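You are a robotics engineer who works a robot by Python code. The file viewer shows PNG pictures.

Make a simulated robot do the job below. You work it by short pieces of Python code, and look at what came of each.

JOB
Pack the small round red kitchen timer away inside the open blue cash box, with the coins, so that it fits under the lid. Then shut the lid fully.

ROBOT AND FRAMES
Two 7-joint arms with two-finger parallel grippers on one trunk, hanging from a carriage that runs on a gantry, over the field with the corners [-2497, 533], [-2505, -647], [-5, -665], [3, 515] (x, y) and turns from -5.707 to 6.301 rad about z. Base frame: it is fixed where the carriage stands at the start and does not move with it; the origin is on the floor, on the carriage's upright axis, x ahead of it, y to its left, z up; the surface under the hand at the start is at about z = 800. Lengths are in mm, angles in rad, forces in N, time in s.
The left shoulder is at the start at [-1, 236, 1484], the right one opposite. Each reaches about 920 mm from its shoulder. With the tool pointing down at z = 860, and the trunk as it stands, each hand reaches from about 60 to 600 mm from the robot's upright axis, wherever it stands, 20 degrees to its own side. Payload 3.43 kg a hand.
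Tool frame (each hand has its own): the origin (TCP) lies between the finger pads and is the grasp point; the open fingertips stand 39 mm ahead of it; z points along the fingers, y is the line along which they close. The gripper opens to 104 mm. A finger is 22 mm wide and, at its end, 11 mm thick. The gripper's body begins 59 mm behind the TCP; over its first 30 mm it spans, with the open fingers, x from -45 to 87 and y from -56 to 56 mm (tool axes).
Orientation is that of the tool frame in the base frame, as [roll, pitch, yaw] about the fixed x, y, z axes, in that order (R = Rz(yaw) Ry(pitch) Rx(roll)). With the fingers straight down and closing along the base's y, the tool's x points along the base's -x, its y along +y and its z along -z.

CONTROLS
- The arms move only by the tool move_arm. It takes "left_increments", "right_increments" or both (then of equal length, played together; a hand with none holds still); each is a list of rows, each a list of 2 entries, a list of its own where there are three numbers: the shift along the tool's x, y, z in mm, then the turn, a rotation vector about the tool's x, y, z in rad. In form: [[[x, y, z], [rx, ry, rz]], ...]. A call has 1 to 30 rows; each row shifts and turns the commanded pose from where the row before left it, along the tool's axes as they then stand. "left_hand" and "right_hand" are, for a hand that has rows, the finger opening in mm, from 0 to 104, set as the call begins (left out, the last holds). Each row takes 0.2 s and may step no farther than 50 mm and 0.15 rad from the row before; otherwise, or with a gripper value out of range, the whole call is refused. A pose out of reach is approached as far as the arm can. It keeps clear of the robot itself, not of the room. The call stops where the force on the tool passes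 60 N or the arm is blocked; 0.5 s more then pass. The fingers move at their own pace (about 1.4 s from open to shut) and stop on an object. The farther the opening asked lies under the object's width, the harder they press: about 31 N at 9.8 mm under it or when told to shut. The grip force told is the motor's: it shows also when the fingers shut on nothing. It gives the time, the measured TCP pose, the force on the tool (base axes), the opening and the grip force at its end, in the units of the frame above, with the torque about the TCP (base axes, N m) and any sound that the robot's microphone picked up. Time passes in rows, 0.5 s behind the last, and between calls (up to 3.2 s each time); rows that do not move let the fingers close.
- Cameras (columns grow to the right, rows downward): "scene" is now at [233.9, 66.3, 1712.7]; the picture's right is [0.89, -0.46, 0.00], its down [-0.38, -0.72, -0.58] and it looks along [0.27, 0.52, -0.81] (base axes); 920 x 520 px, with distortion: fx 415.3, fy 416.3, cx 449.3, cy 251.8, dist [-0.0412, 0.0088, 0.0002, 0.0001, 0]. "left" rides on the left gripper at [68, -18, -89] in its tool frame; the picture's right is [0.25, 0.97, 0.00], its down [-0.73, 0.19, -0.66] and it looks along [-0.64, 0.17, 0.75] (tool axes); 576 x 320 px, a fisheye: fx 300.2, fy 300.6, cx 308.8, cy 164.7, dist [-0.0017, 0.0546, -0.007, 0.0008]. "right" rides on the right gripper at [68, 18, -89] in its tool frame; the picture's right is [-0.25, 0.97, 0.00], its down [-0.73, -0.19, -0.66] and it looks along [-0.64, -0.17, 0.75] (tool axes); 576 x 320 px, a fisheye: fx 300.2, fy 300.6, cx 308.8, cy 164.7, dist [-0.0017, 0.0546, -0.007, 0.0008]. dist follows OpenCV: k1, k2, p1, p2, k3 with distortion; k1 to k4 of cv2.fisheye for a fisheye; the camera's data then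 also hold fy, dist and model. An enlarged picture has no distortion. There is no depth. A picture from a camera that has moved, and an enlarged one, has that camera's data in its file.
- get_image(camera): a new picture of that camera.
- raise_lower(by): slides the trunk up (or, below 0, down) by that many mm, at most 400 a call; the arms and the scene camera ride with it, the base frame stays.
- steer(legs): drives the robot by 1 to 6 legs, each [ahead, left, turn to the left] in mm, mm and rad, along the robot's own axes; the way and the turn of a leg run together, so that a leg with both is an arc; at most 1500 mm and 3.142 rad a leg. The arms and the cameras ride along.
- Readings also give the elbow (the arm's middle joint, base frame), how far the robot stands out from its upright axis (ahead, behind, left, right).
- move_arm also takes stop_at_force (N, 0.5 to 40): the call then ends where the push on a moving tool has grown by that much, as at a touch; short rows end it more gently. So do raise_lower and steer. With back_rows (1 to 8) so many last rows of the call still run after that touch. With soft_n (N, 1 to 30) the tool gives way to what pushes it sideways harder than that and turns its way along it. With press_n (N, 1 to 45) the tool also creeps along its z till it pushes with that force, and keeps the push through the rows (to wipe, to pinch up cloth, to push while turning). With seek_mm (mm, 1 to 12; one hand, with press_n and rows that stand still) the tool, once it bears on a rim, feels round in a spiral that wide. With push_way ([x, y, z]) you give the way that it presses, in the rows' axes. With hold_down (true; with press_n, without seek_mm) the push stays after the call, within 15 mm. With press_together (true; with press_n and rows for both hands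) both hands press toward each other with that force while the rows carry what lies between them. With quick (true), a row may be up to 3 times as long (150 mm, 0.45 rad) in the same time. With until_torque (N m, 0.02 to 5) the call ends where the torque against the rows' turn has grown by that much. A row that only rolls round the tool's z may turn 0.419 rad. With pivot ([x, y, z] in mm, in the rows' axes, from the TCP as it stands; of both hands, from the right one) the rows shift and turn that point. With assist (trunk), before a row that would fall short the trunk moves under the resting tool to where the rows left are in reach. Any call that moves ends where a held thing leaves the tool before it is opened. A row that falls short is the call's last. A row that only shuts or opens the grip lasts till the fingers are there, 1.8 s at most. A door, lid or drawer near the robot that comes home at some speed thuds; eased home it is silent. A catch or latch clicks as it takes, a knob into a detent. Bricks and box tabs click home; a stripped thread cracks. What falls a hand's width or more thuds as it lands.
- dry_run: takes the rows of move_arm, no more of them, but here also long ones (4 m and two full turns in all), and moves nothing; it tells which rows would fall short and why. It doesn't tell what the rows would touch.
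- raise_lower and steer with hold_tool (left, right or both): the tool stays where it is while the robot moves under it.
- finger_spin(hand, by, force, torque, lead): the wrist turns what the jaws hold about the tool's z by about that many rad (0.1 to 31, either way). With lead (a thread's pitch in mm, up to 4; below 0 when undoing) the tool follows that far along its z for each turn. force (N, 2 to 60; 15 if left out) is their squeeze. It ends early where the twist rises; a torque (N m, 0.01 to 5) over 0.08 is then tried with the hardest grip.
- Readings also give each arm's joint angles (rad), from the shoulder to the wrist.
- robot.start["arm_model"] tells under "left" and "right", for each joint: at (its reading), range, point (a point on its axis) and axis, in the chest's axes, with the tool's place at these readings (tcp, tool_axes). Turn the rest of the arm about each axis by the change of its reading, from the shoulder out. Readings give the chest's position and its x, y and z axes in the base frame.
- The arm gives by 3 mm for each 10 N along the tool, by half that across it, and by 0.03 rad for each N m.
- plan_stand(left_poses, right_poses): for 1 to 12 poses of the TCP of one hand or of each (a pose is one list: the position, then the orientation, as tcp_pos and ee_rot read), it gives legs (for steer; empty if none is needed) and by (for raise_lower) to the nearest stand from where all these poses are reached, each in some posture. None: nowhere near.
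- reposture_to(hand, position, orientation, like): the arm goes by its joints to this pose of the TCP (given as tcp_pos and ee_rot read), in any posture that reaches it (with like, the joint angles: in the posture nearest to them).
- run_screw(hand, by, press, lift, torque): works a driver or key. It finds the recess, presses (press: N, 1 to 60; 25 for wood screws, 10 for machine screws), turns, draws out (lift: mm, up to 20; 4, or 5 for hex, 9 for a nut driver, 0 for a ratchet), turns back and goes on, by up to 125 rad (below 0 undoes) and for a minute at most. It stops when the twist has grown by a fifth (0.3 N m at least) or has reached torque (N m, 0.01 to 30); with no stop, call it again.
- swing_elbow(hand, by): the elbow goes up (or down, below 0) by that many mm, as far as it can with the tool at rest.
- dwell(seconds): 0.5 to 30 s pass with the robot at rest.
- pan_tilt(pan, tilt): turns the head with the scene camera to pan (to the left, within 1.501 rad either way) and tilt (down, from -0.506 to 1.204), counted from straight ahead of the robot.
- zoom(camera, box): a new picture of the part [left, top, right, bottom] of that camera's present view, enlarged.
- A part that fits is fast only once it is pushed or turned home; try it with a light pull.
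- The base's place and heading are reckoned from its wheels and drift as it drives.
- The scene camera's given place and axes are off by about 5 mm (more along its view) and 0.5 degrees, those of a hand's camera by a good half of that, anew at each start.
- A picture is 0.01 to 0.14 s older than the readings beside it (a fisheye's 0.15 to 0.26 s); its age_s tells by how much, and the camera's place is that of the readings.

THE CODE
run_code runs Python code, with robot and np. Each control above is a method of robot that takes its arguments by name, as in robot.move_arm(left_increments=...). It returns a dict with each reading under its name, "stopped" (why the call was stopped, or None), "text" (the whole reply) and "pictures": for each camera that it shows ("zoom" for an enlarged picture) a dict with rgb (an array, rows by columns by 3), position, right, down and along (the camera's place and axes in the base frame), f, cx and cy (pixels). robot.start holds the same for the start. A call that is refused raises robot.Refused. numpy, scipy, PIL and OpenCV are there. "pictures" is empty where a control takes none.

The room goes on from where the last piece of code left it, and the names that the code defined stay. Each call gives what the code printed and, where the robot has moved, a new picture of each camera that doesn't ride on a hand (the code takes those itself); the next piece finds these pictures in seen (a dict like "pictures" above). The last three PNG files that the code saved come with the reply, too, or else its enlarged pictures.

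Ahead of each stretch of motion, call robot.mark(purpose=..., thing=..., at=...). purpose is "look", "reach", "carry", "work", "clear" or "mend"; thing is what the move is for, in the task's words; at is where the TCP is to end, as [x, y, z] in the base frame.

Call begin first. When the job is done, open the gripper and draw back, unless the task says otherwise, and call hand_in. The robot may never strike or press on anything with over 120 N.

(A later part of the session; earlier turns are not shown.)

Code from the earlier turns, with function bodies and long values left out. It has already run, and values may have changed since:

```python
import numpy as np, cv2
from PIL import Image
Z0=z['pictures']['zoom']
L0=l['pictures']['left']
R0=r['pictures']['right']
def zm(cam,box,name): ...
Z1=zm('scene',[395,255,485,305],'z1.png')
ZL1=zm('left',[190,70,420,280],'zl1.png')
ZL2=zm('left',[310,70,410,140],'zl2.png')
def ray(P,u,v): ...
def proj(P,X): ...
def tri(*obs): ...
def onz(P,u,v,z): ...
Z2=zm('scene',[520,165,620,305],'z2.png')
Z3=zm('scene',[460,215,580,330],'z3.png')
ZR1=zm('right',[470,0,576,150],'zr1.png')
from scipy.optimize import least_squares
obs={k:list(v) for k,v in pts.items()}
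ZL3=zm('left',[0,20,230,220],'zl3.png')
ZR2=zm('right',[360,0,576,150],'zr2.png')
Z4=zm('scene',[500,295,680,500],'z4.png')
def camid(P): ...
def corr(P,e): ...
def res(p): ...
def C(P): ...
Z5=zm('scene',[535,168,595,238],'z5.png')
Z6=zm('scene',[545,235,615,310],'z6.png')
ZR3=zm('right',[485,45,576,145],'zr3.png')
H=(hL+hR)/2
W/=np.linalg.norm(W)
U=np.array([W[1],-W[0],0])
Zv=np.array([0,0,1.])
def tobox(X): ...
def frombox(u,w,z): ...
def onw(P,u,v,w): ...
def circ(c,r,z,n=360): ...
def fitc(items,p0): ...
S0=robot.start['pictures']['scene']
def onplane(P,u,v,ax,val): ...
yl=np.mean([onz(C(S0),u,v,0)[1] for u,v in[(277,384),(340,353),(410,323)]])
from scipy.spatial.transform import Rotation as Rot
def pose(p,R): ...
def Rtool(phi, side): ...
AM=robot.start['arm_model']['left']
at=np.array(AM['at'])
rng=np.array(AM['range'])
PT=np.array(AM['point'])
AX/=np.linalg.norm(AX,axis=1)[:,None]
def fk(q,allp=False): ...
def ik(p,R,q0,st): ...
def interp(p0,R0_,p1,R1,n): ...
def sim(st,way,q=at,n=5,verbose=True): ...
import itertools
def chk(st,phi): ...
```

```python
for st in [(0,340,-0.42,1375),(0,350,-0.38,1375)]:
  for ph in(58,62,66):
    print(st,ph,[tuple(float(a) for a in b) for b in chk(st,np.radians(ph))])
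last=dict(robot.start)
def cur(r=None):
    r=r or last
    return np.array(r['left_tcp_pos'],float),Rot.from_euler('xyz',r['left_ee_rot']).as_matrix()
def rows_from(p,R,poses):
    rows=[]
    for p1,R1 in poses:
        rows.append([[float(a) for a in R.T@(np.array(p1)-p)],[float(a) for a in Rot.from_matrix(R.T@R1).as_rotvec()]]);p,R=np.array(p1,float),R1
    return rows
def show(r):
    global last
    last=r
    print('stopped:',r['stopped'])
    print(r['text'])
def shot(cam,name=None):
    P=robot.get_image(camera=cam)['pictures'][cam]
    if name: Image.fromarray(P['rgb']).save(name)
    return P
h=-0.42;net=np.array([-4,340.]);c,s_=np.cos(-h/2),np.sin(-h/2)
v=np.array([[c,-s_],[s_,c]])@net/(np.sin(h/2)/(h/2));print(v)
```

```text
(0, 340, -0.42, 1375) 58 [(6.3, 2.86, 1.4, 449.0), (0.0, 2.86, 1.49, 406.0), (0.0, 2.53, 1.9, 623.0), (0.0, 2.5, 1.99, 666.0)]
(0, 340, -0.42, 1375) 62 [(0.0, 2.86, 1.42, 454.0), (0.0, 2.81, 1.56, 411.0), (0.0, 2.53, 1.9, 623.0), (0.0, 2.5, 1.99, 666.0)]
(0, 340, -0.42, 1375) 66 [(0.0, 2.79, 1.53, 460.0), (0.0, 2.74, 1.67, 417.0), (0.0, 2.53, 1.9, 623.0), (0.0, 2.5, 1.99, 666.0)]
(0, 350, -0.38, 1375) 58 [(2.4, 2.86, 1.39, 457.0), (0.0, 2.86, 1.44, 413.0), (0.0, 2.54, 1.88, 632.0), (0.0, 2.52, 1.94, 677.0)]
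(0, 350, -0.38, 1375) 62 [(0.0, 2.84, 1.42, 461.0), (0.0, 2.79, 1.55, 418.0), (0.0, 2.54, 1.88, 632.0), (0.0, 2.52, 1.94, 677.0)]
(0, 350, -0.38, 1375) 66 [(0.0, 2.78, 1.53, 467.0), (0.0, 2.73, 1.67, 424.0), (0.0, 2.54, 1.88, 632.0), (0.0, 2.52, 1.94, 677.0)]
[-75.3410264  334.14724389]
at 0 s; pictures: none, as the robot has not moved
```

```python
h=-0.43;net=np.array([-4,345.]);c,s_=np.cos(-h/2),np.sin(-h/2)
v=np.array([[c,-s_],[s_,c]])@net/(np.sin(h/2)/(h/2))
robot.mark(purpose='reach',thing='red kitchen timer',at=[453,547,852])
r=robot.steer(legs=[[float(v[0]),float(v[1]),h]]);show(r)
if r['stopped'] is None:
    r=robot.raise_lower(by=-110);show(r)
L1=shot('left','l1.png')
```

```text
stopped: None
time_s: 2.4
left_tcp_pos: [450.2, 610.0, 1177.1]
left_ee_rot: [3.141, 0.0, 2.708]
left_contact_force: [-0.1, -0.2, 0.6]
left_moment: [-0.01, -0.02, 0.0]
left_gripper_width: 103.8
left_finger_force: 0.0
left_joint angles: [0.559, -0.794, 1.372, 1.456, 1.932, 2.768, 1.374]
left_elbow: [101.7, 564.6, 1257.6]
right_tcp_pos: [514.1, 164.7, 1216.6]
right_ee_rot: [-3.142, 0.001, 2.708]
right_contact_force: [0.3, -0.9, -0.2]
right_moment: [0.02, -0.01, -0.01]
right_gripper_width: 104.0
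right_finger_force: 0.0
right_joint angles: [-0.476, 0.916, -0.176, 1.309, 1.892, 2.812, 2.368]
right_elbow: [163.0, 148.9, 1290.2]
trunk travel left (down, up): [-578.0, 62.0]
robot x, y, heading: [-4.8, 351.9, -0.436]
stands out: [611.0, 188.0, 492.0, 331.0]
chest position: [-3.1, 351.1, 1485.2]
chest axes: [[0.908, -0.419, -0.0001], [0.419, 0.908, -0.0001], [0.0001, 0.0001, 1.0]]
head pan, tilt: [1.091, 0.951]
stopped: None
time_s: 4.4
left_tcp_pos: [450.1, 611.3, 1066.6]
left_ee_rot: [3.141, 0.0, 2.708]
left_contact_force: [-0.5, -0.9, 0.1]
left_moment: [0.0, 0.02, -0.01]
left_gripper_width: 103.8
left_finger_force: 0.1
left_joint angles: [0.559, -0.785, 1.36, 1.461, 1.932, 2.768, 1.374]
left_elbow: [100.0, 565.9, 1145.9]
right_tcp_pos: [513.2, 164.3, 1107.1]
right_ee_rot: [-3.142, 0.001, 2.708]
right_contact_force: [0.2, 0.1, 0.4]
right_moment: [0.01, 0.0, 0.03]
right_gripper_width: 104.0
right_finger_force: 0.0
right_joint angles: [-0.476, 0.915, -0.178, 1.309, 1.897, 2.808, 2.374]
right_elbow: [163.8, 146.8, 1183.1]
trunk travel left (down, up): [-468.0, 172.0]
robot x, y, heading: [-4.7, 352.3, -0.436]
stands out: [611.0, 187.0, 492.0, 331.0]
chest position: [-3.6, 351.1, 1375.4]
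chest axes: [[0.9079, -0.4192, 0.0], [0.4192, 0.9079, 0.0], [0.0, 0.0, 1.0]]
head pan, tilt: [1.091, 0.951]
at 4 s; pictures: scene, l1.png
```

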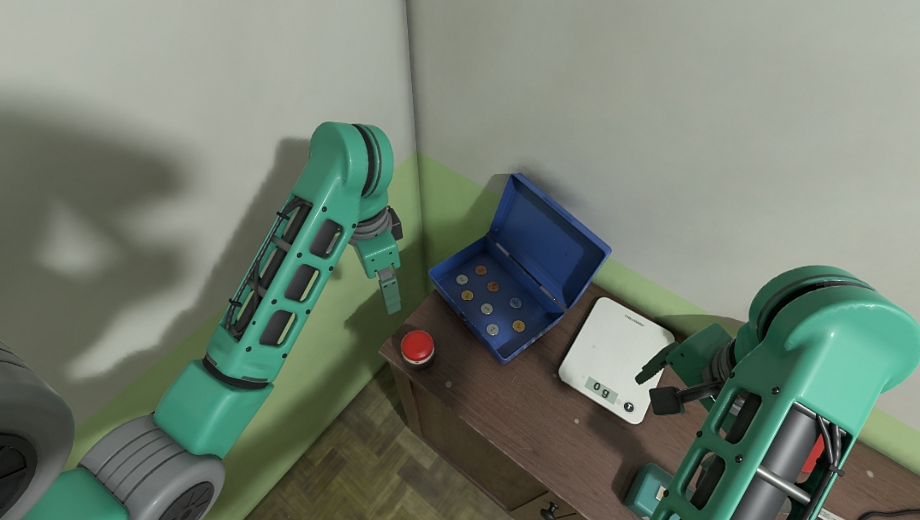

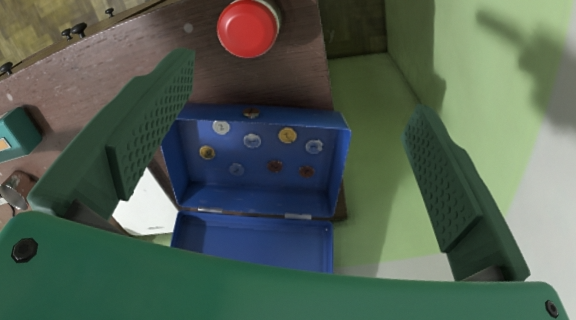

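```python
ZA=zm('scene',[385,165,625,375],'za.png')
ZB=zm('left',[150,90,365,280],'zb.png')
ZC=zm('right',[400,0,576,180],'zc.png')
R1=shot('right')
```

```text
za.png 2.45 times; it has an f, cx and cy of its own (518, 920, 3) 1015.9 321.7 213.7
zb.png 2.36 times; it has an f, cx and cy of its own (576, 576, 3) 709.1 434.5 229.4
zc.png 1.90 times; it has an f, cx and cy of its own (576, 576, 3) 571.0 -179.3 500.9
at 4 s; pictures: za.png, zb.png, zc.png
```

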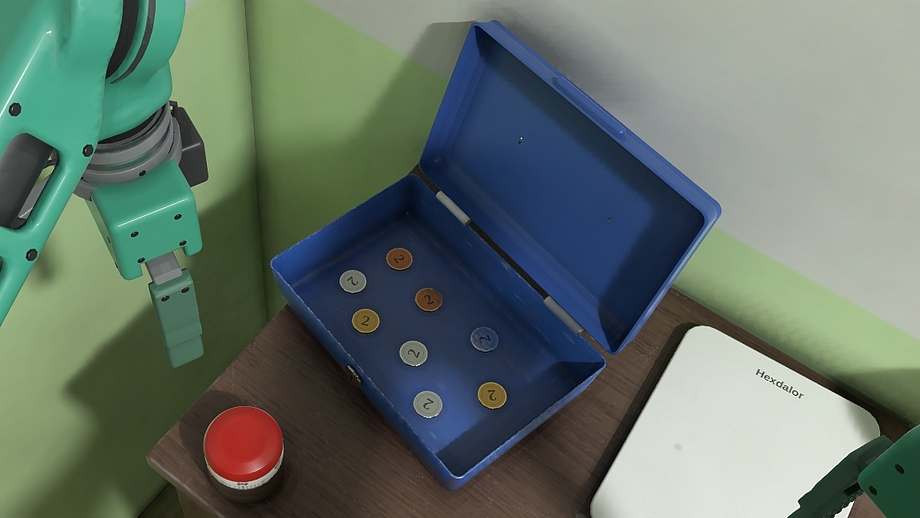

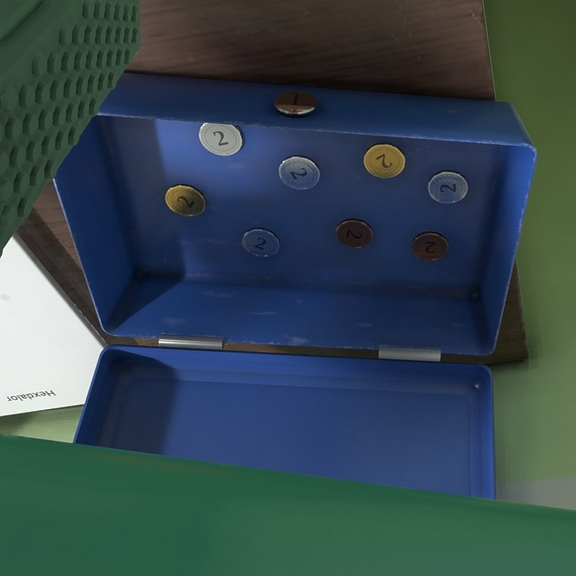

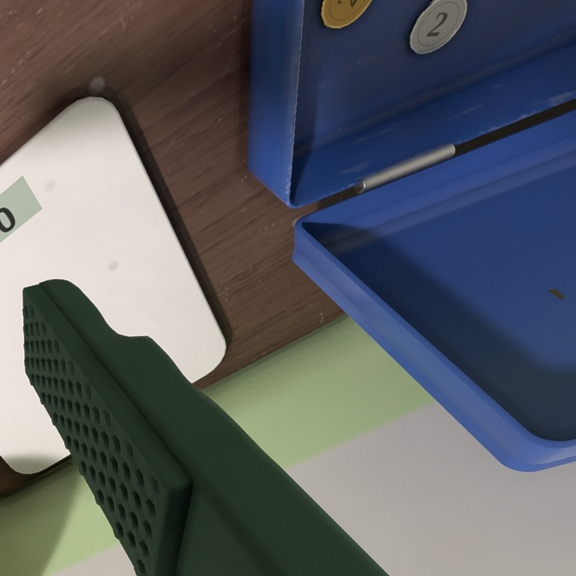

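```python
ZD=zm('scene',[378,322,468,378],'zd.png')
ZE=zm('left',[205,0,295,70],'ze.png')
ZF=zm('scene',[490,168,620,270],'zf.png')
```

```text
zd.png 9.17 times; it has an f, cx and cy of its own (518, 920, 3) 3808.6 702.6 -642.7
ze.png 5.45 times; it has an f, cx and cy of its own (576, 576, 3) 1636.1 653.3 1072.5
zf.png 5.04 times; it has an f, cx and cy of its own (518, 920, 3) 2094.2 -76.8 425.2
at 4 s; pictures: zd.png, ze.png, zf.png
```

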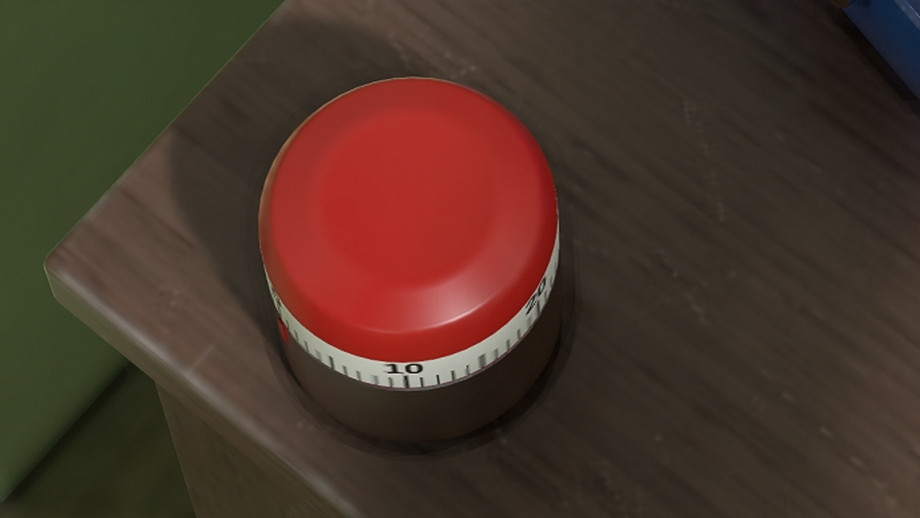

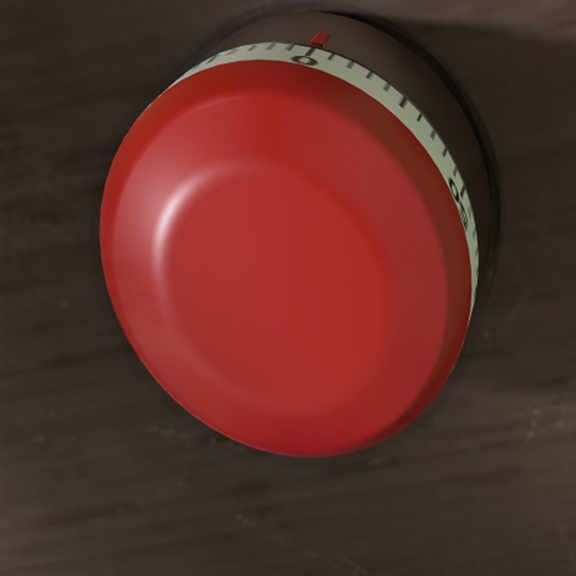

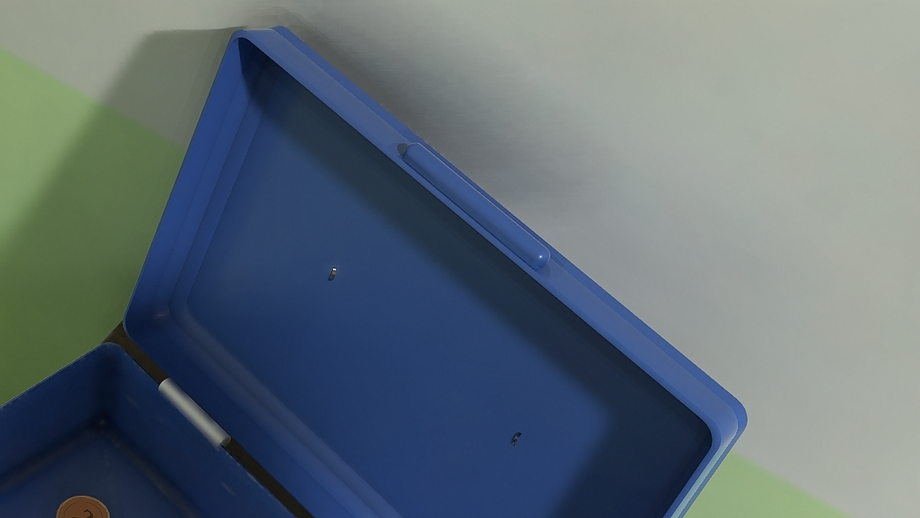

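```python
def tag(P,cam,stand): P['cam']=cam;P['stand']=stand;return P
for P in(S0,Z0,Z1,Z2,Z3,Z4,Z5,Z6):tag(P,0,0)
for P in(L0,ZL1,ZL2,ZL3):tag(P,1,0)
for P in(R0,ZR1,ZR2,ZR3):tag(P,2,0)
for P in(ZA,ZD,ZF):tag(P,0,1)
for P in(L1,ZB,ZE):tag(P,1,1)
for P in(R1,ZC):tag(P,2,1)
for k,a,b in[('c1',(352.5,281.5),(448,186.5)),('c2',(399,258.5),(430.5,246)),('c3',(365.5,321),(384.5,160.5)),('c4',(428.5,299.5),(354,233.5)),('c5',(413.5,352.5),(299,172.5)),('c6',(484.5,339),(260.5,242)),('c7',(427.5,404),(221,137.5)),('c8',(492,395),(185,200)),('hingeL',(452.5,207),(410,353)),('hingeR',(564,314.5),(191,342.5))]:
    obs[k]+= [(ZA,*a),(ZB,*b)]
obs['c6'].append((ZC,438,25));obs['hingeR'].append((ZC,408,167));obs['rivR']+=[(ZF,516,438.5),(ZC,557,294)];obs['rivL'].append((ZF,332.5,274));obs['sp2'].append((ZC,97,85))
obs['lock']+=[(ZB,295,102)]
use=[k for k in obs if k not in('timer top','sp5','tablecorner') and not k.startswith('rim')]
def corr2(P,E,D):
    e=E[P['cam']];B=np.stack([P['right'],P['down'],P['along']],1)
    Q=dict(P);pos=P['position']+B@e[:3];B2=B@Rot.from_rotvec(e[3:]).as_matrix()
    if P['stand']==0:
        Rz=Rot.from_euler('z',D[2]).as_matrix();pos=Rz@pos+[D[0],D[1],0];B2=Rz@B2
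    Q['position']=pos;Q['right'],Q['down'],Q['along']=B2.T
    return Q
def bundle():
    global E2,D2,XB
    X0=np.array([tri(*obs[k])[0] for k in use])
    def res(p):
        E=p[:18].reshape(3,6);D=p[18:21];X=p[21:].reshape(-1,3);r=[];cache={}
        for k,x in zip(use,X):
            w=0.0025 if k in('lock',) else 0.001
            for P,u,v in obs[k]:
                if id(P) not in cache: cache[id(P)]=corr2(P,E,D)
                r+=list((proj(cache[id(P)],x)[0]-[u,v])/P['f']/w)
        for i,s in enumerate((1,.6,.6)):
            r+=list(E[i,:3]/(3.5*s))+list(E[i,3:]/(0.006*s))
        r+=list(D/[8,8,0.01])
        zc=[x[2] for k,x in zip(use,X) if k[0]=='c'];r+=list((np.array(zc)-np.mean(zc))/0.5)
        zt=[x[2] for k,x in zip(use,X) if k.startswith('sp')];r+=list((np.array(zt)-np.mean(zt))/0.5)
        return np.array(r)
    s=least_squares(res,np.r_[np.zeros(21),X0.ravel()],x_scale='jac')
    E2=s.x[:18].reshape(3,6);D2=s.x[18:21];XB=dict(zip(use,s.x[21:].reshape(-1,3)))
    np.set_printoptions(suppress=True)
    print(s.cost,len(s.fun));print(E2.round(4),D2.round(4))
bundle()
def C(P): return corr2(P,E2,D2)
def setbox():
    global H,W,U
    hL,hR=XB['hingeL'],XB['hingeR'];H=(hL+hR)/2
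    W=(hL-hR);W[2]=0;W/=np.linalg.norm(W);U=np.array([W[1],-W[0],0]);print(H.round(1),np.degrees(np.arctan2(U[1],U[0])))
setbox()
for k,x in XB.items():print(k,x.round(1),tobox(x))
print('band top',fitc([(Z1,[(278,285),(300,338),(350,367),(408,375),(470,357),(515,322),(537,275)]),(ZL2,[(156,325),(175,278),(215,247),(262,237),(310,246),(350,272)]),(ZD,[(270,280),(310,334),(360,358),(410,362),(470,347),(520,307),(550,255)]),(ZE,[(165,90),(215,66),(265,60),(330,75),(400,121),(450,195),(470,280)])],[451,544,31,850]))
print('band bot',fitc([(Z1,[(282,325),(310,372),(352,396),(418,405),(484,383),(525,340)]),(ZL2,[(151,310),(172,255),(222,219),(277,212),(327,229)]),(ZD,[(290,334),(335,373),(410,389),(485,367),(535,322)]),(ZE,[(225,52),(275,42),(330,52),(410,100),(460,175)])],[451,544,31,840]))
print('base',fitc([(Z1,[(290,400),(330,448),(415,472),(490,450),(528,410)]),(ZL2,[(148,235),(190,178),(255,163),(305,175)]),(ZD,[(295,380),(350,428),(420,441),(490,420),(548,360)]),(ZE,[(300,12),(370,25),(450,85),(490,180)])],[451,544,31,805]))
print('top',tri((C(Z1),405,240),(C(ZL2),260,354),(C(ZD),405,195),(C(ZE),277,292)))
```

```text
30.73387124404591 185
[[ 3.0577  2.5018 -2.7225  0.0008  0.0039 -0.0051]
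 [ 1.8325  1.0984  1.6215  0.0033  0.0019  0.001 ]
 [-1.0288 -1.0396 -1.2079  0.0021  0.0011  0.0001]] [ 0.2548 -1.653   0.0019]
[723.5 476.1 855.1] -15.020922399447935
spot [442.4 463.9 799.3] [-268.3  -84.6  -55.7]
lock [558.2 520.  832.7] [-171.1   -0.5  -22.4]
c1 [647.8 585.8 804.4] [-101.6   86.4  -50.7]
c2 [694.5 566.3 804.3] [-51.4  79.6 -50.8]
c3 [621.9 551.2 803.7] [-117.6   46.2  -51.4]
c4 [674.8 519.3 804.7] [-58.2  29.1 -50.3]
c5 [621.1 498.8 804.7] [-104.8   -4.6  -50.4]
c6 [671.7 456.7 804.6] [-45.  -32.2 -50.5]
c7 [588.7 461.1 804.6] [-126.3  -49.4  -50.5]
c8 [629.4 422.  804.8] [-76.9 -76.6 -50.2]
hingeL [741.9 544.5 854.9] [-0.  70.9 -0.2]
hingeR [705.1 407.6 855.3] [ -0.  -70.9   0.2]
rivR [758.5 412.4 930.6] [ 50.3 -52.4  75.5]
rivL [785.6 513.5 931.7] [50.2 52.2 76.7]
sp2 [583.9 308.5 799.7] [ -91.4 -198.1  -55.4]
sp3 [535.  232.2 799.4] [-118.8 -284.4  -55.7]
T [608.6 168.2 821.2] [ -31.2 -327.1  -33.9]
sp4 [438.7  78.4 799.4] [-172.  -457.9  -55.6]
band top (array([451.8, 548.2,  31.5, 849.5]), array([-0.8,  1.1,  0.6,  0.5, -0.1,  0.3,  0.6, -0.6,  0.3,  0.2, -0.7,
       -1.5, -0.8, -0.2,  0.2,  0. , -0.3, -0.3, -0.7, -0.5,  0.6,  0.5,
        0.6,  0.5,  0.5,  0.1, -0.1]))
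band bot (array([452. , 548.6,  31.7, 834.4]), array([-0.6,  0.2,  0.1,  0.3,  0.4,  0.3, -0.5, -0.3, -0.2, -0.5, -0.2,
       -0.1,  0.1, -0.1, -0.2, -0. ,  0.5,  0.6,  0.3,  0.2, -0.3]))
base (array([452.7, 549. ,  31.7, 800.3]), array([-0. , -0.1,  0.1,  0.8,  0.9, -0.6,  0.4, -0.7,  0.1,  0.3,  0.1,
       -0.4, -0.6, -0.5,  0.7,  0.3,  0.1, -0.8]))
top (array([452.2, 547.8, 859.7]), [0.8, 1.1, 1.0, 0.6])
at 4 s; pictures: none, as the robot has not moved
```

```python
def ease(t): return t*t*(3-2*t)
def line(p0,Ra,p1,Rb,n,e=0.6):
    rv=Rot.from_matrix(Ra.T@Rb).as_rotvec();out=[]
    for k in range(1,n+1):
        t=k/n;t=(1-e)*t+e*ease(t)
        out.append((p0+(np.array(p1)-p0)*t,Ra@Rot.from_rotvec(rv*t).as_matrix()))
    return out
TM=np.array([452.2,548.5]);RD=Rtool(np.pi/2,1)
p,R=cur()
poses=line(p,R,[*TM,930],RD,13)
rows=rows_from(p,R,poses)
d=robot.dry_run(left_increments=rows);print(d['text'])
```

```text
every row is in reach
at 4 s; pictures: scene
```

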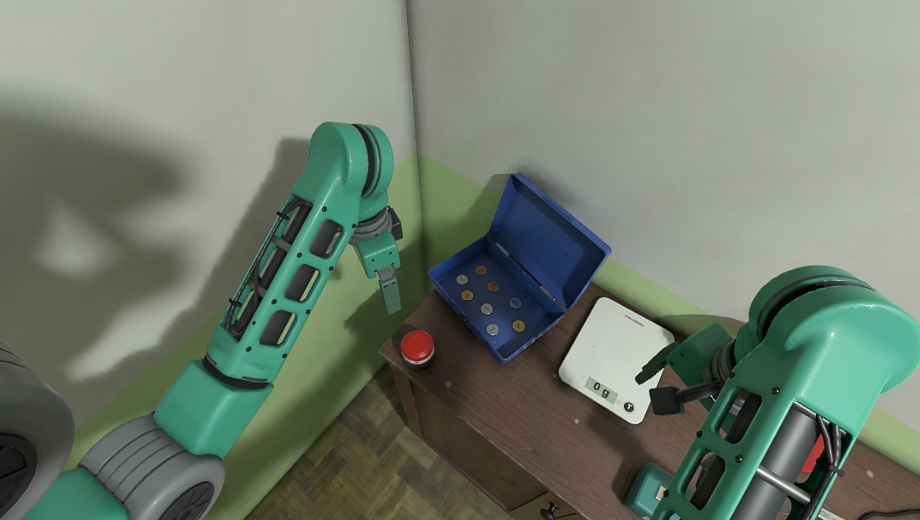

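```python
robot.mark(purpose='reach',thing='red kitchen timer',at=[452.2,548.5,847])
r=robot.move_arm(left_increments=rows,left_hand=90);show(r)
cmd=poses[-1]
L2=tag(shot('left'),1,1)
def overlay(P,sets,name,scale=1):
    im=np.ascontiguousarray(P['rgb']).copy()
    if scale!=1: im=cv2.resize(im,None,fx=scale,fy=scale,interpolation=cv2.INTER_CUBIC)
    for X,col in sets:
        for u,v in proj(C(P),X):
            if abs(u)<5000 and abs(v)<5000: cv2.circle(im,(int(round((u+.5)*scale-.5)),int(round((v+.5)*scale-.5))),1,col,-1)
    Image.fromarray(im).save(name)
overlay(L2,[(circ(TM,31.6,z,60),(255,255,0)) for z in(800,834.4,849.5)]+[(np.array([XB[k] for k in XB]),(0,255,0))],'l2.png',2)
```

```text
stopped: None
time_s: 7.4
left_tcp_pos: [454.3, 547.0, 930.0]
left_ee_rot: [-3.14, -0.002, 1.305]
left_contact_force: [0.3, 0.3, -0.2]
left_moment: [0.01, -0.01, 0.01]
left_gripper_width: 90.0
left_finger_force: 0.0
left_joint angles: [0.382, -0.74, 1.091, 1.389, 2.386, 2.164, 0.6]
left_elbow: [76.9, 567.2, 1120.6]
right_tcp_pos: [513.3, 164.2, 1106.7]
right_ee_rot: [-3.142, 0.001, 2.708]
right_contact_force: [0.1, 0.8, -0.5]
right_moment: [-0.02, 0.01, 0.04]
right_gripper_width: 104.0
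right_finger_force: 0.2
right_joint angles: [-0.476, 0.913, -0.18, 1.309, 1.911, 2.791, 2.388]
right_elbow: [163.5, 147.6, 1185.0]
left joints allow a turn about the tool's z of: [3.665, -2.443]
trunk travel left (down, up): [-468.0, 172.0]
robot x, y, heading: [-4.7, 352.3, -0.436]
stands out: [611.0, 189.0, 462.0, 331.0]
chest position: [-3.5, 350.8, 1376.8]
chest axes: [[0.9079, -0.4192, 0.0001], [0.4192, 0.9079, 0.0001], [-0.0001, 0.0, 1.0]]
head pan, tilt: [1.091, 0.951]
at 7 s; pictures: scene, l2.png
```

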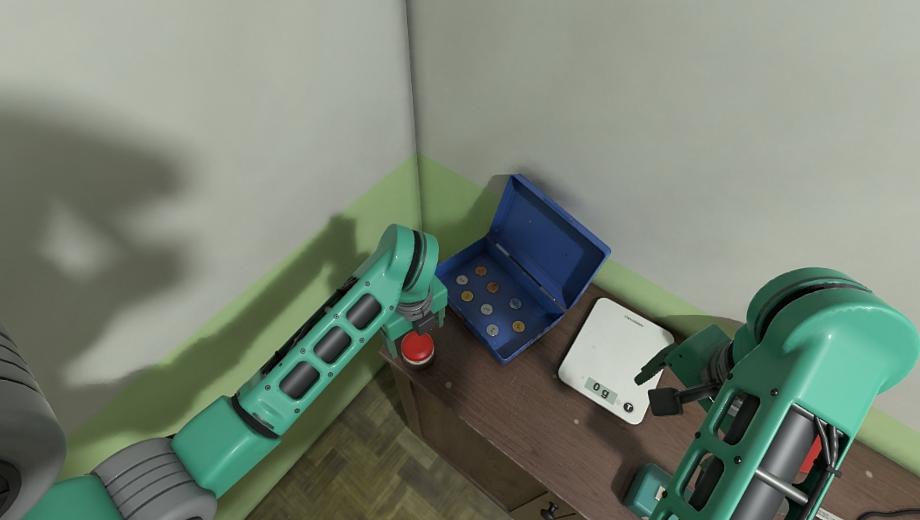

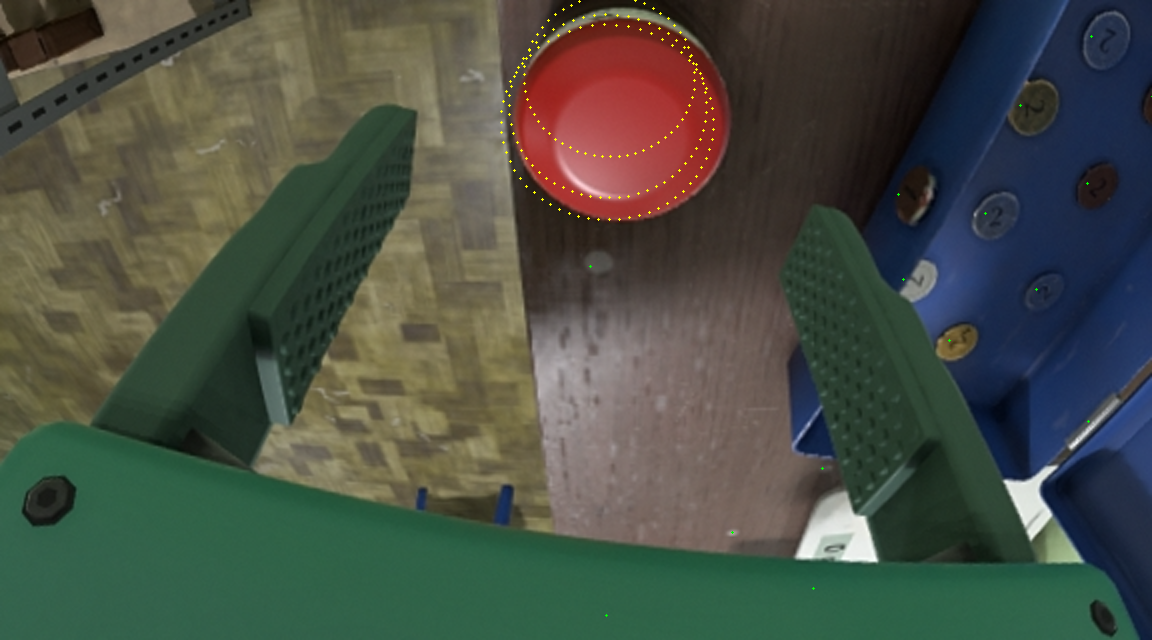

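```python
ZG=tag(zm('left',[425,0,576,250],'zg.png'),1,1)
ZH=tag(zm('left',[235,0,385,145],'zh.png'),1,1)
ZI=tag(zm('left',[100,30,500,280],'zi.png'),1,1)
print(L2['position'],ZG['position'])
```

```text
zg.png 1.60 times; it has an f, cx and cy of its own (576, 576, 3) 479.6 -127.6 390.2
zh.png 3.39 times; it has an f, cx and cy of its own (576, 576, 3) 1017.5 283.0 637.2
zi.png 1.15 times; it has an f, cx and cy of its own (576, 576, 3) 344.7 304.6 303.6
[ 454.5  617.  1018.2] [ 454.5  617.  1018.2]
at 7 s; pictures: zg.png, zh.png, zi.png
```

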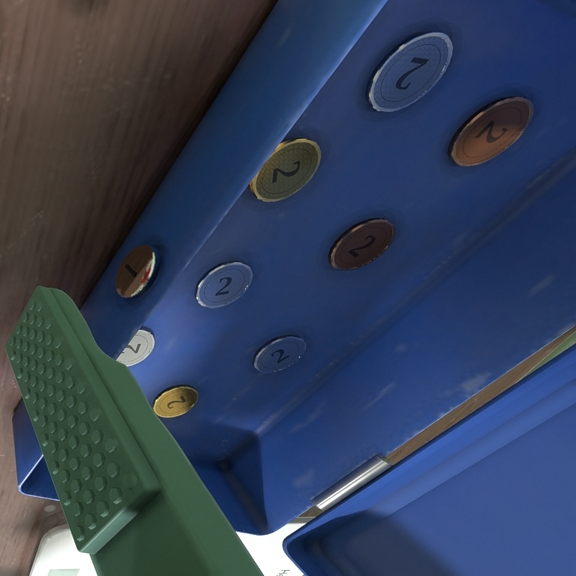

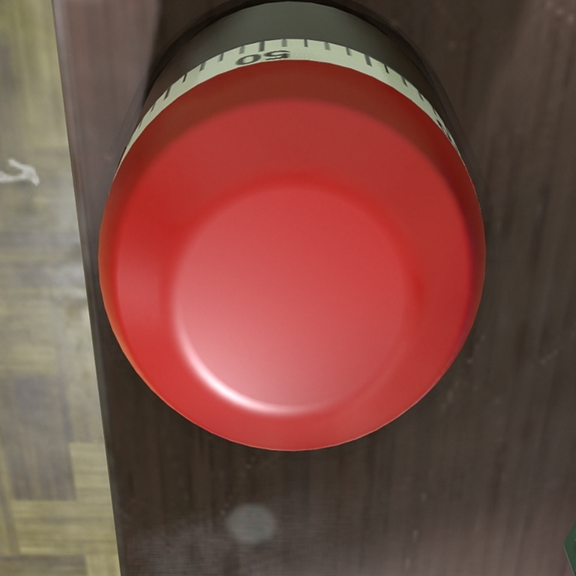

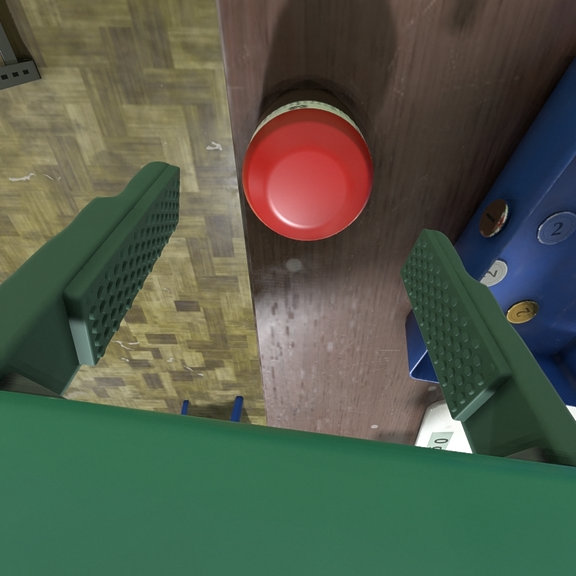

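```python
for k,a in[('c1',(410.5,72)),('c2',(491.5,131)),('c3',(285,170)),('c4',(362,243.5)),('c5',(224,284.5)),('c6',(280.5,354)),('c8',(176,401.5)),('hingeR',(352,483)),('lock',(135,271))]:
    obs[k].append((ZG,*a))
obs['spot']+=[(ZH,252,524)];obs['sp3'].append((ZI,374,427))
obs['top']=[(Z1,405,240),(ZL2,260,354),(ZD,405,195),(ZE,277,292),(ZH,291,298)]
if 'top' not in use: use.append('top')
pL2,RL2=cur()
tips=[((11,-45,39),(180,167)),((-11,-45,39),(178,222)),((11,45,39),(423,229)),((-11,45,39),(400,272))]
for t,uv in tips: print(uv,proj(ZI,pL2+RL2@np.array(t,float)).round(1),proj(C(ZI),pL2+RL2@np.array(t,float)).round(1))
def vkey(P): return (P['cam'],)+tuple(np.round(P['position']/1.0).astype(int))
def corr3(P,E,D,V):
    Q=corr2(P,E,D);e=V.get(vkey(P))
    if e is not None:
        R=Rot.from_rotvec(e[3:]).as_matrix();Q['position']=Q['position']+e[:3]
        for k in('right','down','along'):Q[k]=R@Q[k]
    return Q
def bundle():
    global E2,D2,XB,V2
    keys=sorted({vkey(P) for k in use for P,u,v in obs[k]});nv=len(keys)
    X0=np.array([tri(*obs[k])[0] for k in use])
    def res(p):
        E=p[:18].reshape(3,6);D=p[18:21];Vv=p[21:21+6*nv].reshape(-1,6);V=dict(zip(keys,Vv));X=p[21+6*nv:].reshape(-1,3);r=[];cache={}
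        for k,x in zip(use,X):
            w=0.004 if k in('lock','top') else 0.001
            for P,u,v in obs[k]:
                if id(P) not in cache: cache[id(P)]=corr3(P,E,D,V)
                r+=list((proj(cache[id(P)],x)[0]-[u,v])/P['f']/w)
        Q=corr2(ZI,E,D)
        for t,uv in tips: r+=list((proj(Q,pL2+RL2@np.array(t,float))[0]-uv)/3.0)
        for i,s in enumerate((1,.6,.6)):
            r+=list(E[i,:3]/(3.5*s))+list(E[i,3:]/(0.006*s))
        r+=list(D/[8,8,0.01]);r+=list((Vv/[1,1,1,.002,.002,.002]).ravel())
        zc=[x[2] for k,x in zip(use,X) if k[0]=='c'];r+=list((np.array(zc)-np.mean(zc))/0.5)
        zt=[x[2] for k,x in zip(use,X) if k.startswith('sp')];r+=list((np.array(zt)-np.mean(zt))/0.5)
        return np.array(r)
    s=least_squares(res,np.r_[np.zeros(21+6*nv),X0.ravel()],x_scale='jac')
    E2=s.x[:18].reshape(3,6);D2=s.x[18:21];V2=dict(zip(keys,s.x[21:21+6*nv].reshape(-1,6)));XB=dict(zip(use,s.x[21+6*nv:].reshape(-1,3)))
    print(s.cost,len(s.fun));print(E2.round(4),D2.round(4))
    for k in keys:print([int(a) for a in k],V2[k].round(4))
bundle()
def C(P): return corr3(P,E2,D2,V2)
setbox()
for k,x in XB.items():print(k,x.round(1),tobox(x))
for t,uv in tips: print(uv,proj(corr2(ZI,E2,D2),pL2+RL2@np.array(t,float)).round(1))
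print('band top',fitc([(Z1,[(278,285),(300,338),(350,367),(408,375),(470,357),(515,322),(537,275)]),(ZD,[(270,280),(310,334),(360,358),(410,362),(470,347),(520,307),(550,255)]),(ZE,[(165,90),(215,66),(265,60),(330,75),(400,121),(450,195),(470,280)]),(ZH,[(130,150),(195,85),(285,60),(370,75),(440,128)])],[451,544,31,850]))
```

```text
(180, 167) [[196.5 175.8]] [[189.4 172.5]]
(178, 222) [[193.7 227.6]] [[187.2 225.2]]
(423, 229) [[418.8 230.5]] [[414.8 228.1]]
(400, 272) [[396.4 272.5]] [[392.5 270.8]]
54.059342612089566 267
[[ 3.3807  0.1362  1.2473 -0.0002  0.0063 -0.0023]
 [ 1.2755 -0.0656  6.7227 -0.001   0.0039 -0.0003]
 [ 0.983  -0.1378  0.7387  0.0034 -0.0022  0.0025]] [-1.3912  0.6527 -0.003 ]
[0, 234, 66, 1713] [ 0.1316  0.0296 -0.0921 -0.0003 -0.0002  0.0005]
[0, 237, 313, 1604] [ 0.0765 -0.1597  0.0028 -0.0002 -0.0004 -0.0007]
[1, 235, 408, 1264] [-0.4065 -0.2793  0.6098 -0.0001  0.0003 -0.0023]
[1, 381, 623, 1154] [ 0.7905 -0.3385  0.1083  0.0006 -0.0016 -0.0016]
[1, 454, 617, 1018] [-0.7152  0.5014 -0.4818  0.001   0.0006  0.0043]
[2, 460, 209, 1197] [-0.1301 -0.0133  0.0661  0.0009  0.0007 -0.0019]
[2, 480, 65, 1306] [ 0.2531  0.2599 -0.2131 -0.0002  0.      0.0009]
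[727.7 475.5 852.9] -15.357992570453659
spot [446.4 464.8 798.1] [-268.4  -84.8  -54.8]
lock [562.8 519.8 830.9] [-170.7   -1.   -22. ]
c1 [652.2 585.  803.3] [-101.8   85.5  -49.6]
c2 [698.7 565.2 803. ] [-51.6  78.8 -49.9]
c3 [626.1 550.7 802.4] [-117.8   45.5  -50.5]
c4 [678.8 518.7 803. ] [-58.6  28.7 -49.9]
c5 [625.  498.5 803.4] [-105.1   -5.1  -49.5]
c6 [675.4 456.3 803.3] [-45.3 -32.4 -49.6]
c7 [592.4 461.1 803.4] [-126.6  -49.8  -49.5]
c8 [633.  421.9 803.6] [-77.1 -76.8 -49.3]
hingeL [746.4 543.7 852.9] [-0.  70.6  0. ]
hingeR [709.  407.4 852.9] [ -0.  -70.6  -0. ]
rivR [762.  411.4 928.9] [ 50.1 -52.7  76. ]
rivL [789.9 512.3 929.8] [50.3 52.  76.9]
sp2 [586.3 308.6 798.6] [ -92.1 -198.4  -54.3]
sp3 [536.5 232.5 798.9] [-120. -285.  -54.]
T [610.2 168.6 819.2] [ -31.9 -327.1  -33.7]
sp4 [440.1  80.9 798.2] [-172.8 -456.8  -54.7]
top [456.1 548.3 857.4] [-281.1   -1.8    4.5]
(180, 167) [[185.3 168.3]]
(178, 222) [[183.4 223.4]]
(423, 229) [[419.8 226.8]]
(400, 272) [[396.2 270.9]]
band top (array([455.9, 548.4,  31.4, 849.1]), array([-1. ,  0.7,  0.1, -0.1, -0.6,  0. ,  0.6, -0.2,  0.3,  0.3,  0. ,
        0. , -0.4, -0.3,  0.3,  0.2,  0.2, -0. , -0.1, -0.6, -0.7, -0.2,
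        0.3,  0.3,  0.5,  0.4]))
at 7 s; pictures: none, as the robot has not moved
```

```python
def fitsym(P,pose_,uv,p0):
    p,R=pose_
    def f(q):
        a,y,z=q;X=np.array([[a,-y,z],[-a,-y,z],[a,y,z],[-a,y,z]])
        return (proj(P,p+X@R.T)-np.array(uv)).ravel()
    s=least_squares(f,p0);return s.x.round(1),s.fun.round(1)
print('tip',fitsym(ZI,(pL2,RL2),[(180,167),(178,222),(423,229),(400,272)],[11,45,39]))
print('base',fitsym(ZI,(pL2,RL2),[(78,300),(96,363),(499,379),(460,422)],[11,45,-10]))
ZJ=tag(zm('left',[110,40,230,225],'zj.png'),1,1)
ZK=tag(zm('left',[375,90,520,290],'zk.png'),1,1)
ZS=tag(zm('scene',[365,270,475,380],'zs.png'),0,1)
```

```text
tip (array([11.5, 50.3, 42.2]), array([ 4.1,  0.7,  4.5, -0.1,  6. , -0.4,  5.2, -0.4]))
base (array([ 10.3,  51.1, -33.5]), array([ 6.9,  2.6,  1.8,  0.5,  9.8, -1.2,  5. , -3. ]))
zj.png 2.56 times; it has an f, cx and cy of its own (576, 576, 3) 767.9 706.0 394.0
zk.png 2.32 times; it has an f, cx and cy of its own (576, 576, 3) 695.4 -99.4 209.5
zs.png 4.69 times; it has an f, cx and cy of its own (518, 920, 3) 1946.5 598.1 -85.4
at 7 s; pictures: zj.png, zk.png, zs.png
```

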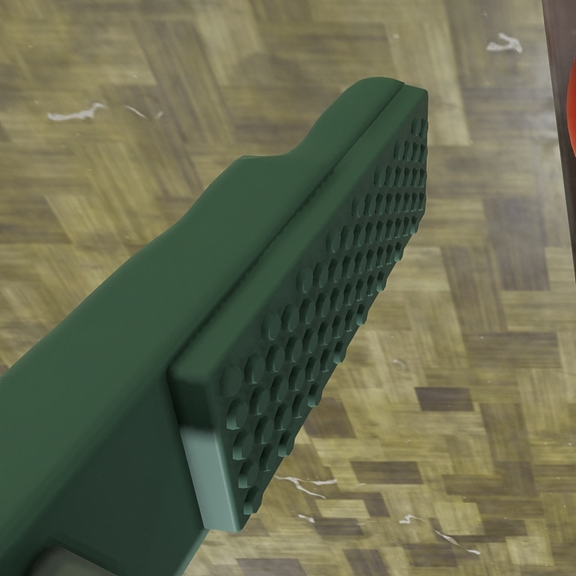

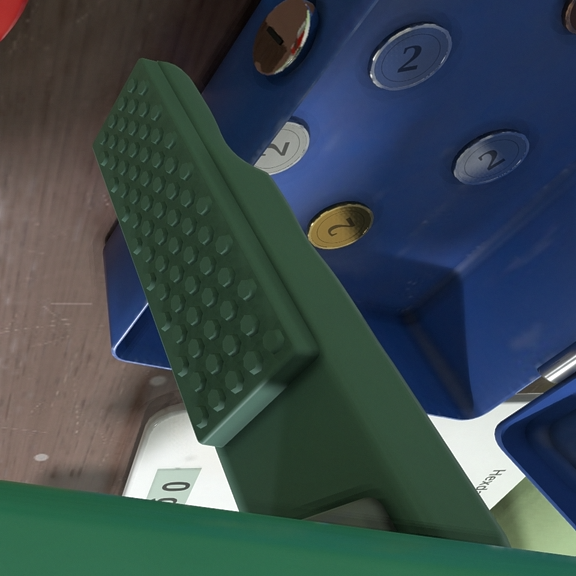

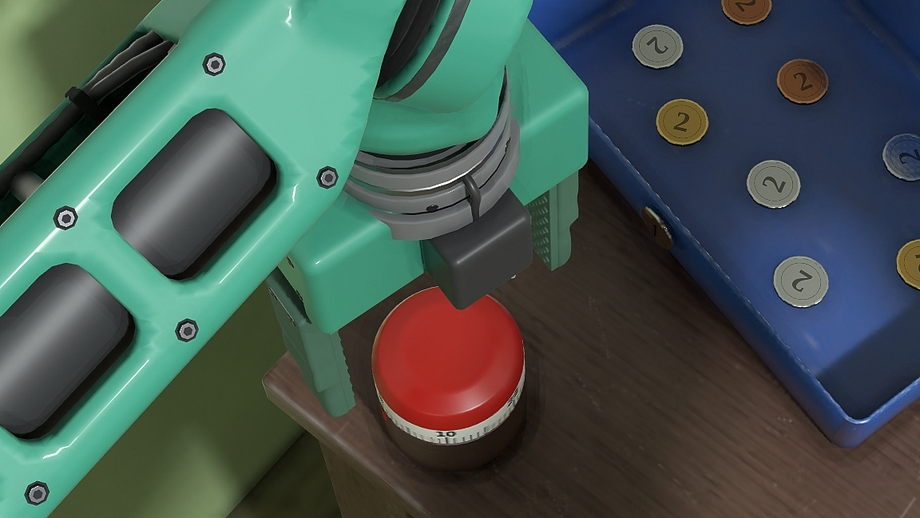

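```python
pad=[(ZJ,(1,-1,0),(427,90)),(ZJ,(-1,-1,0),(425,214)),(ZJ,(1,-1,1),(213,381)),(ZJ,(-1,-1,1),(243,531)),
     (ZK,(1,1,0),(139,60)),(ZK,(-1,1,0),(93,148)),(ZK,(1,1,1),(297,352)),(ZK,(-1,1,1),(199,441))]
tipS=[(ZS,(-1,1,0),(551,270)),(ZS,(-1,-1,0),(355,404))]
for k,a in[('c1',(657.5,46)),('c3',(682,122)),('c4',(802,81)),('c5',(773.5,184)),('c7',(801,281.5))]: obs[k].append((ZS,*a))
def bundle():
    global E2,D2,XB,V2,G2
    keys=sorted({vkey(P) for k in use for P,u,v in obs[k]});nv=len(keys)
    X0=np.array([tri(*obs[k])[0] for k in use]);G0=np.array([10.5,45.8,39,-35])
    def res(p):
        G=p[:4];p=p[4:]
        E=p[:18].reshape(3,6);D=p[18:21];Vv=p[21:21+6*nv].reshape(-1,6);V=dict(zip(keys,Vv));X=p[21+6*nv:].reshape(-1,3);r=[];cache={}
        for k,x in zip(use,X):
            w=0.004 if k in('lock','top') else 0.001
            for P,u,v in obs[k]:
                if id(P) not in cache: cache[id(P)]=corr3(P,E,D,V)
                r+=list((proj(cache[id(P)],x)[0]-[u,v])/P['f']/w)
        for P,(a,b,c),uv in pad:
            r+=list((proj(corr2(P,E,D),pL2+RL2@np.array([a*G[0],b*G[1],G[2+c]]))[0]-uv)/3.0)
        r+=list((G-G0)/[1,.8,1,20])
        for i,s in enumerate((1,.6,.6)):
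            r+=list(E[i,:3]/(np.array([3.5,3.5,10])*s))+list(E[i,3:]/(0.006*s))
        r+=list(D/[8,8,0.01]);r+=list((Vv/[.8,.8,.8,.002,.002,.002]).ravel())
        zc=[x[2] for k,x in zip(use,X) if k[0]=='c'];r+=list((np.array(zc)-np.mean(zc))/0.5)
        zt=[x[2] for k,x in zip(use,X) if k.startswith('sp')];r+=list((np.array(zt)-np.mean(zt))/0.5)
        return np.array(r)
    s=least_squares(res,np.r_[G0,np.zeros(21+6*nv),X0.ravel()],x_scale='jac');G2=s.x[:4];x=s.x[4:]
    E2=x[:18].reshape(3,6);D2=x[18:21];V2=dict(zip(keys,x[21:21+6*nv].reshape(-1,6)));XB=dict(zip(use,x[21+6*nv:].reshape(-1,3)))
    print(s.cost,len(s.fun),G2.round(1));print(E2.round(4),D2.round(4))
    for k in keys:print([int(a) for a in k],V2[k].round(4))
bundle();setbox()
for k,x in XB.items():print(k,x.round(1),tobox(x))
for P,(a,b,c),uv in pad+tipS: print(uv,proj(corr2(P,E2,D2),pL2+RL2@np.array([a*G2[0],b*G2[1],G2[2+c]])).round(1))
print('band top',fitc([(Z1,[(278,285),(300,338),(350,367),(408,375),(470,357),(515,322),(537,275)]),(ZD,[(270,280),(310,334),(360,358),(410,362),(470,347),(520,307),(550,255)]),(ZE,[(165,90),(215,66),(265,60),(330,75),(400,121),(450,195),(470,280)]),(ZH,[(130,150),(195,85),(285,60),(370,75),(440,128)])],[451,544,31,850]))
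```

```text
47.66248074251949 295 [ 10.7  46.5  38.7 -31. ]
[[ 3.6732  0.3284  2.6735 -0.0005  0.0063 -0.003 ]
 [ 1.1855 -0.2971  7.4555 -0.0008  0.0044 -0.0014]
 [ 1.3483 -0.3646  1.9748  0.0037 -0.0015  0.0019]] [-1.2299  0.378  -0.0028]
[0, 234, 66, 1713] [ 0.0595  0.0214 -0.0305 -0.0001 -0.0001  0.0007]
[0, 237, 313, 1604] [ 0.0153 -0.0875  0.0265 -0.0001 -0.0003 -0.0005]
[0, 237, 313, 1606] [ 0.036  -0.0615 -0.0199 -0.0003 -0.0001 -0.0003]
[1, 235, 408, 1264] [-0.2669 -0.253   0.4025 -0.      0.0002 -0.0027]
[1, 381, 623, 1154] [ 0.6174 -0.3496  0.0637  0.0004 -0.0018 -0.0017]
[1, 454, 617, 1018] [-0.492   0.4653 -0.381   0.0011  0.0007  0.0044]
[2, 460, 209, 1197] [-0.1644  0.0295  0.1032  0.0009  0.0008 -0.0017]
[2, 480, 65, 1306] [ 0.1952  0.2354 -0.1646 -0.0002  0.      0.0009]
[727.8 475.7 852.2] -15.295689928567139
spot [446.6 464.6 797.5] [-268.3  -84.8  -54.7]
lock [563.  519.7 830.3] [-170.6   -1.   -21.9]
c1 [652.2 584.9 802.7] [-101.7   85.5  -49.6]
c2 [698.7 565.2 802.4] [-51.6  78.7 -49.8]
c3 [626.2 550.6 801.8] [-117.8   45.5  -50.5]
c4 [678.9 518.7 802.4] [-58.5  28.6 -49.8]
c5 [625.1 498.4 802.8] [-105.    -5.1  -49.4]
c6 [675.6 456.4 802.7] [-45.2 -32.4 -49.5]
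c7 [592.6 461.1 802.8] [-126.5  -49.8  -49.5]
c8 [633.2 421.9 803. ] [-77.  -76.8 -49.3]
hingeL [746.4 543.8 852.2] [ 0.  70.6  0. ]
hingeR [709.1 407.6 852.2] [  0.  -70.6  -0. ]
rivR [762.3 411.6 928.1] [ 50.2 -52.7  75.9]
rivL [790.  512.5 929. ] [50.3 52.  76.8]
sp2 [586.7 308.7 798. ] [ -92.  -198.3  -54.2]
sp3 [537.  232.6 798.3] [-119.9 -284.8  -54. ]
T [610.8 168.8 818.5] [ -31.9 -326.9  -33.7]
sp4 [440.8  80.9 797.7] [-172.6 -456.5  -54.5]
top [456.3 548.  856.8] [-281.    -1.8    4.6]
(427, 90) [[428.3  91.9]]
(425, 214) [[425.2 213.1]]
(213, 381) [[212.3 381.2]]
(243, 531) [[243.8 532.2]]
(139, 60) [[141.6  59.3]]
(93, 148) [[ 93.8 146.2]]
(297, 352) [[295.2 349.6]]
(199, 441) [[199.7 442.5]]
(551, 270) [[553.7 272.9]]
(355, 404) [[356.6 408.1]]
band top (array([456. , 548.2,  31.4, 848.5]), array([-1. ,  0.7,  0.1, -0.1, -0.5,  0.1,  0.6, -0.3,  0.3,  0.2, -0.1,
       -0. , -0.5, -0.3,  0.4,  0.3,  0.3,  0.1, -0. , -0.5, -0.7, -0.3,
        0.2,  0.3,  0.4,  0.3]))
at 7 s; pictures: none, as the robot has not moved
```

```python
TM=np.array([456.0,548.2]);RD=Rtool(np.pi/2,1)
p,R=cur()
robot.mark(purpose='reach',thing='red kitchen timer',at=[456,548.2,845])
r=robot.move_arm(left_increments=rows_from(p,R,line(p,R,[*TM,845],RD,6,1.0)));show(r)
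if r['stopped'] is None and np.linalg.norm(r['left_contact_force'])<4:
    r=robot.move_arm(left_increments=[[[0,0,0],[0,0,0]]]*2,left_hand=55);show(r)
L3=tag(shot('left','l3.png'),1,1)
```

```text
stopped: None
time_s: 9.1
left_tcp_pos: [453.7, 548.5, 846.0]
left_ee_rot: [-3.138, 0.0, 1.308]
left_contact_force: [-0.2, 0.1, 0.3]
left_moment: [-0.02, -0.02, 0.02]
left_gripper_width: 90.0
left_finger_force: 0.1
left_joint angles: [0.386, -0.63, 0.895, 1.295, 2.531, 1.901, 0.744]
left_elbow: [80.2, 562.1, 1101.6]
right_tcp_pos: [513.1, 164.2, 1106.6]
right_ee_rot: [-3.142, 0.001, 2.708]
right_contact_force: [0.8, 0.1, 0.2]
right_moment: [0.0, -0.03, -0.05]
right_gripper_width: 104.0
right_finger_force: 0.0
right_joint angles: [-0.476, 0.913, -0.18, 1.311, 1.911, 2.791, 2.388]
right_elbow: [163.5, 147.6, 1185.0]
left joints allow a turn about the tool's z of: [3.84, -2.269]
trunk travel left (down, up): [-468.0, 172.0]
robot x, y, heading: [-4.7, 352.3, -0.436]
stands out: [611.0, 175.0, 463.0, 331.0]
chest position: [-3.6, 350.7, 1376.8]
chest axes: [[0.9079, -0.4192, 0.0], [0.4192, 0.9079, 0.0], [0.0, 0.0, 1.0]]
head pan, tilt: [1.091, 0.951]
stopped: None
time_s: 10.2
left_tcp_pos: [453.7, 549.8, 844.7]
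left_ee_rot: [3.139, 0.002, 1.308]
left_contact_force: [1.1, -1.1, -0.1]
left_mean force: [-0.06, -0.01, 0.29]
left_moment: [0.01, -0.03, 0.0]
left_gripper_width: 61.7
left_finger_force: 19.1
left_joint angles: [0.391, -0.635, 0.895, 1.3, 2.536, 1.895, 0.74]
left_elbow: [77.0, 564.6, 1101.9]
right_tcp_pos: [513.1, 164.2, 1106.6]
right_ee_rot: [-3.142, 0.001, 2.708]
right_contact_force: [-0.3, -0.6, -0.3]
right_mean force: [0.19, -0.04, 0.07]
right_moment: [0.01, -0.02, 0.01]
right_gripper_width: 104.0
right_finger_force: 0.0
right_joint angles: [-0.476, 0.913, -0.18, 1.309, 1.911, 2.791, 2.388]
right_elbow: [163.5, 147.6, 1185.0]
left joints allow a turn about the tool's z of: [3.84, -2.269]
trunk travel left (down, up): [-468.0, 172.0]
robot x, y, heading: [-4.7, 352.3, -0.436]
stands out: [611.0, 176.0, 464.0, 331.0]
chest position: [-3.6, 350.7, 1376.8]
chest axes: [[0.9079, -0.4192, 0.0], [0.4192, 0.9079, 0.0], [0.0, 0.0, 1.0]]
head pan, tilt: [1.091, 0.951]
at 10 s; pictures: scene, l3.png
```

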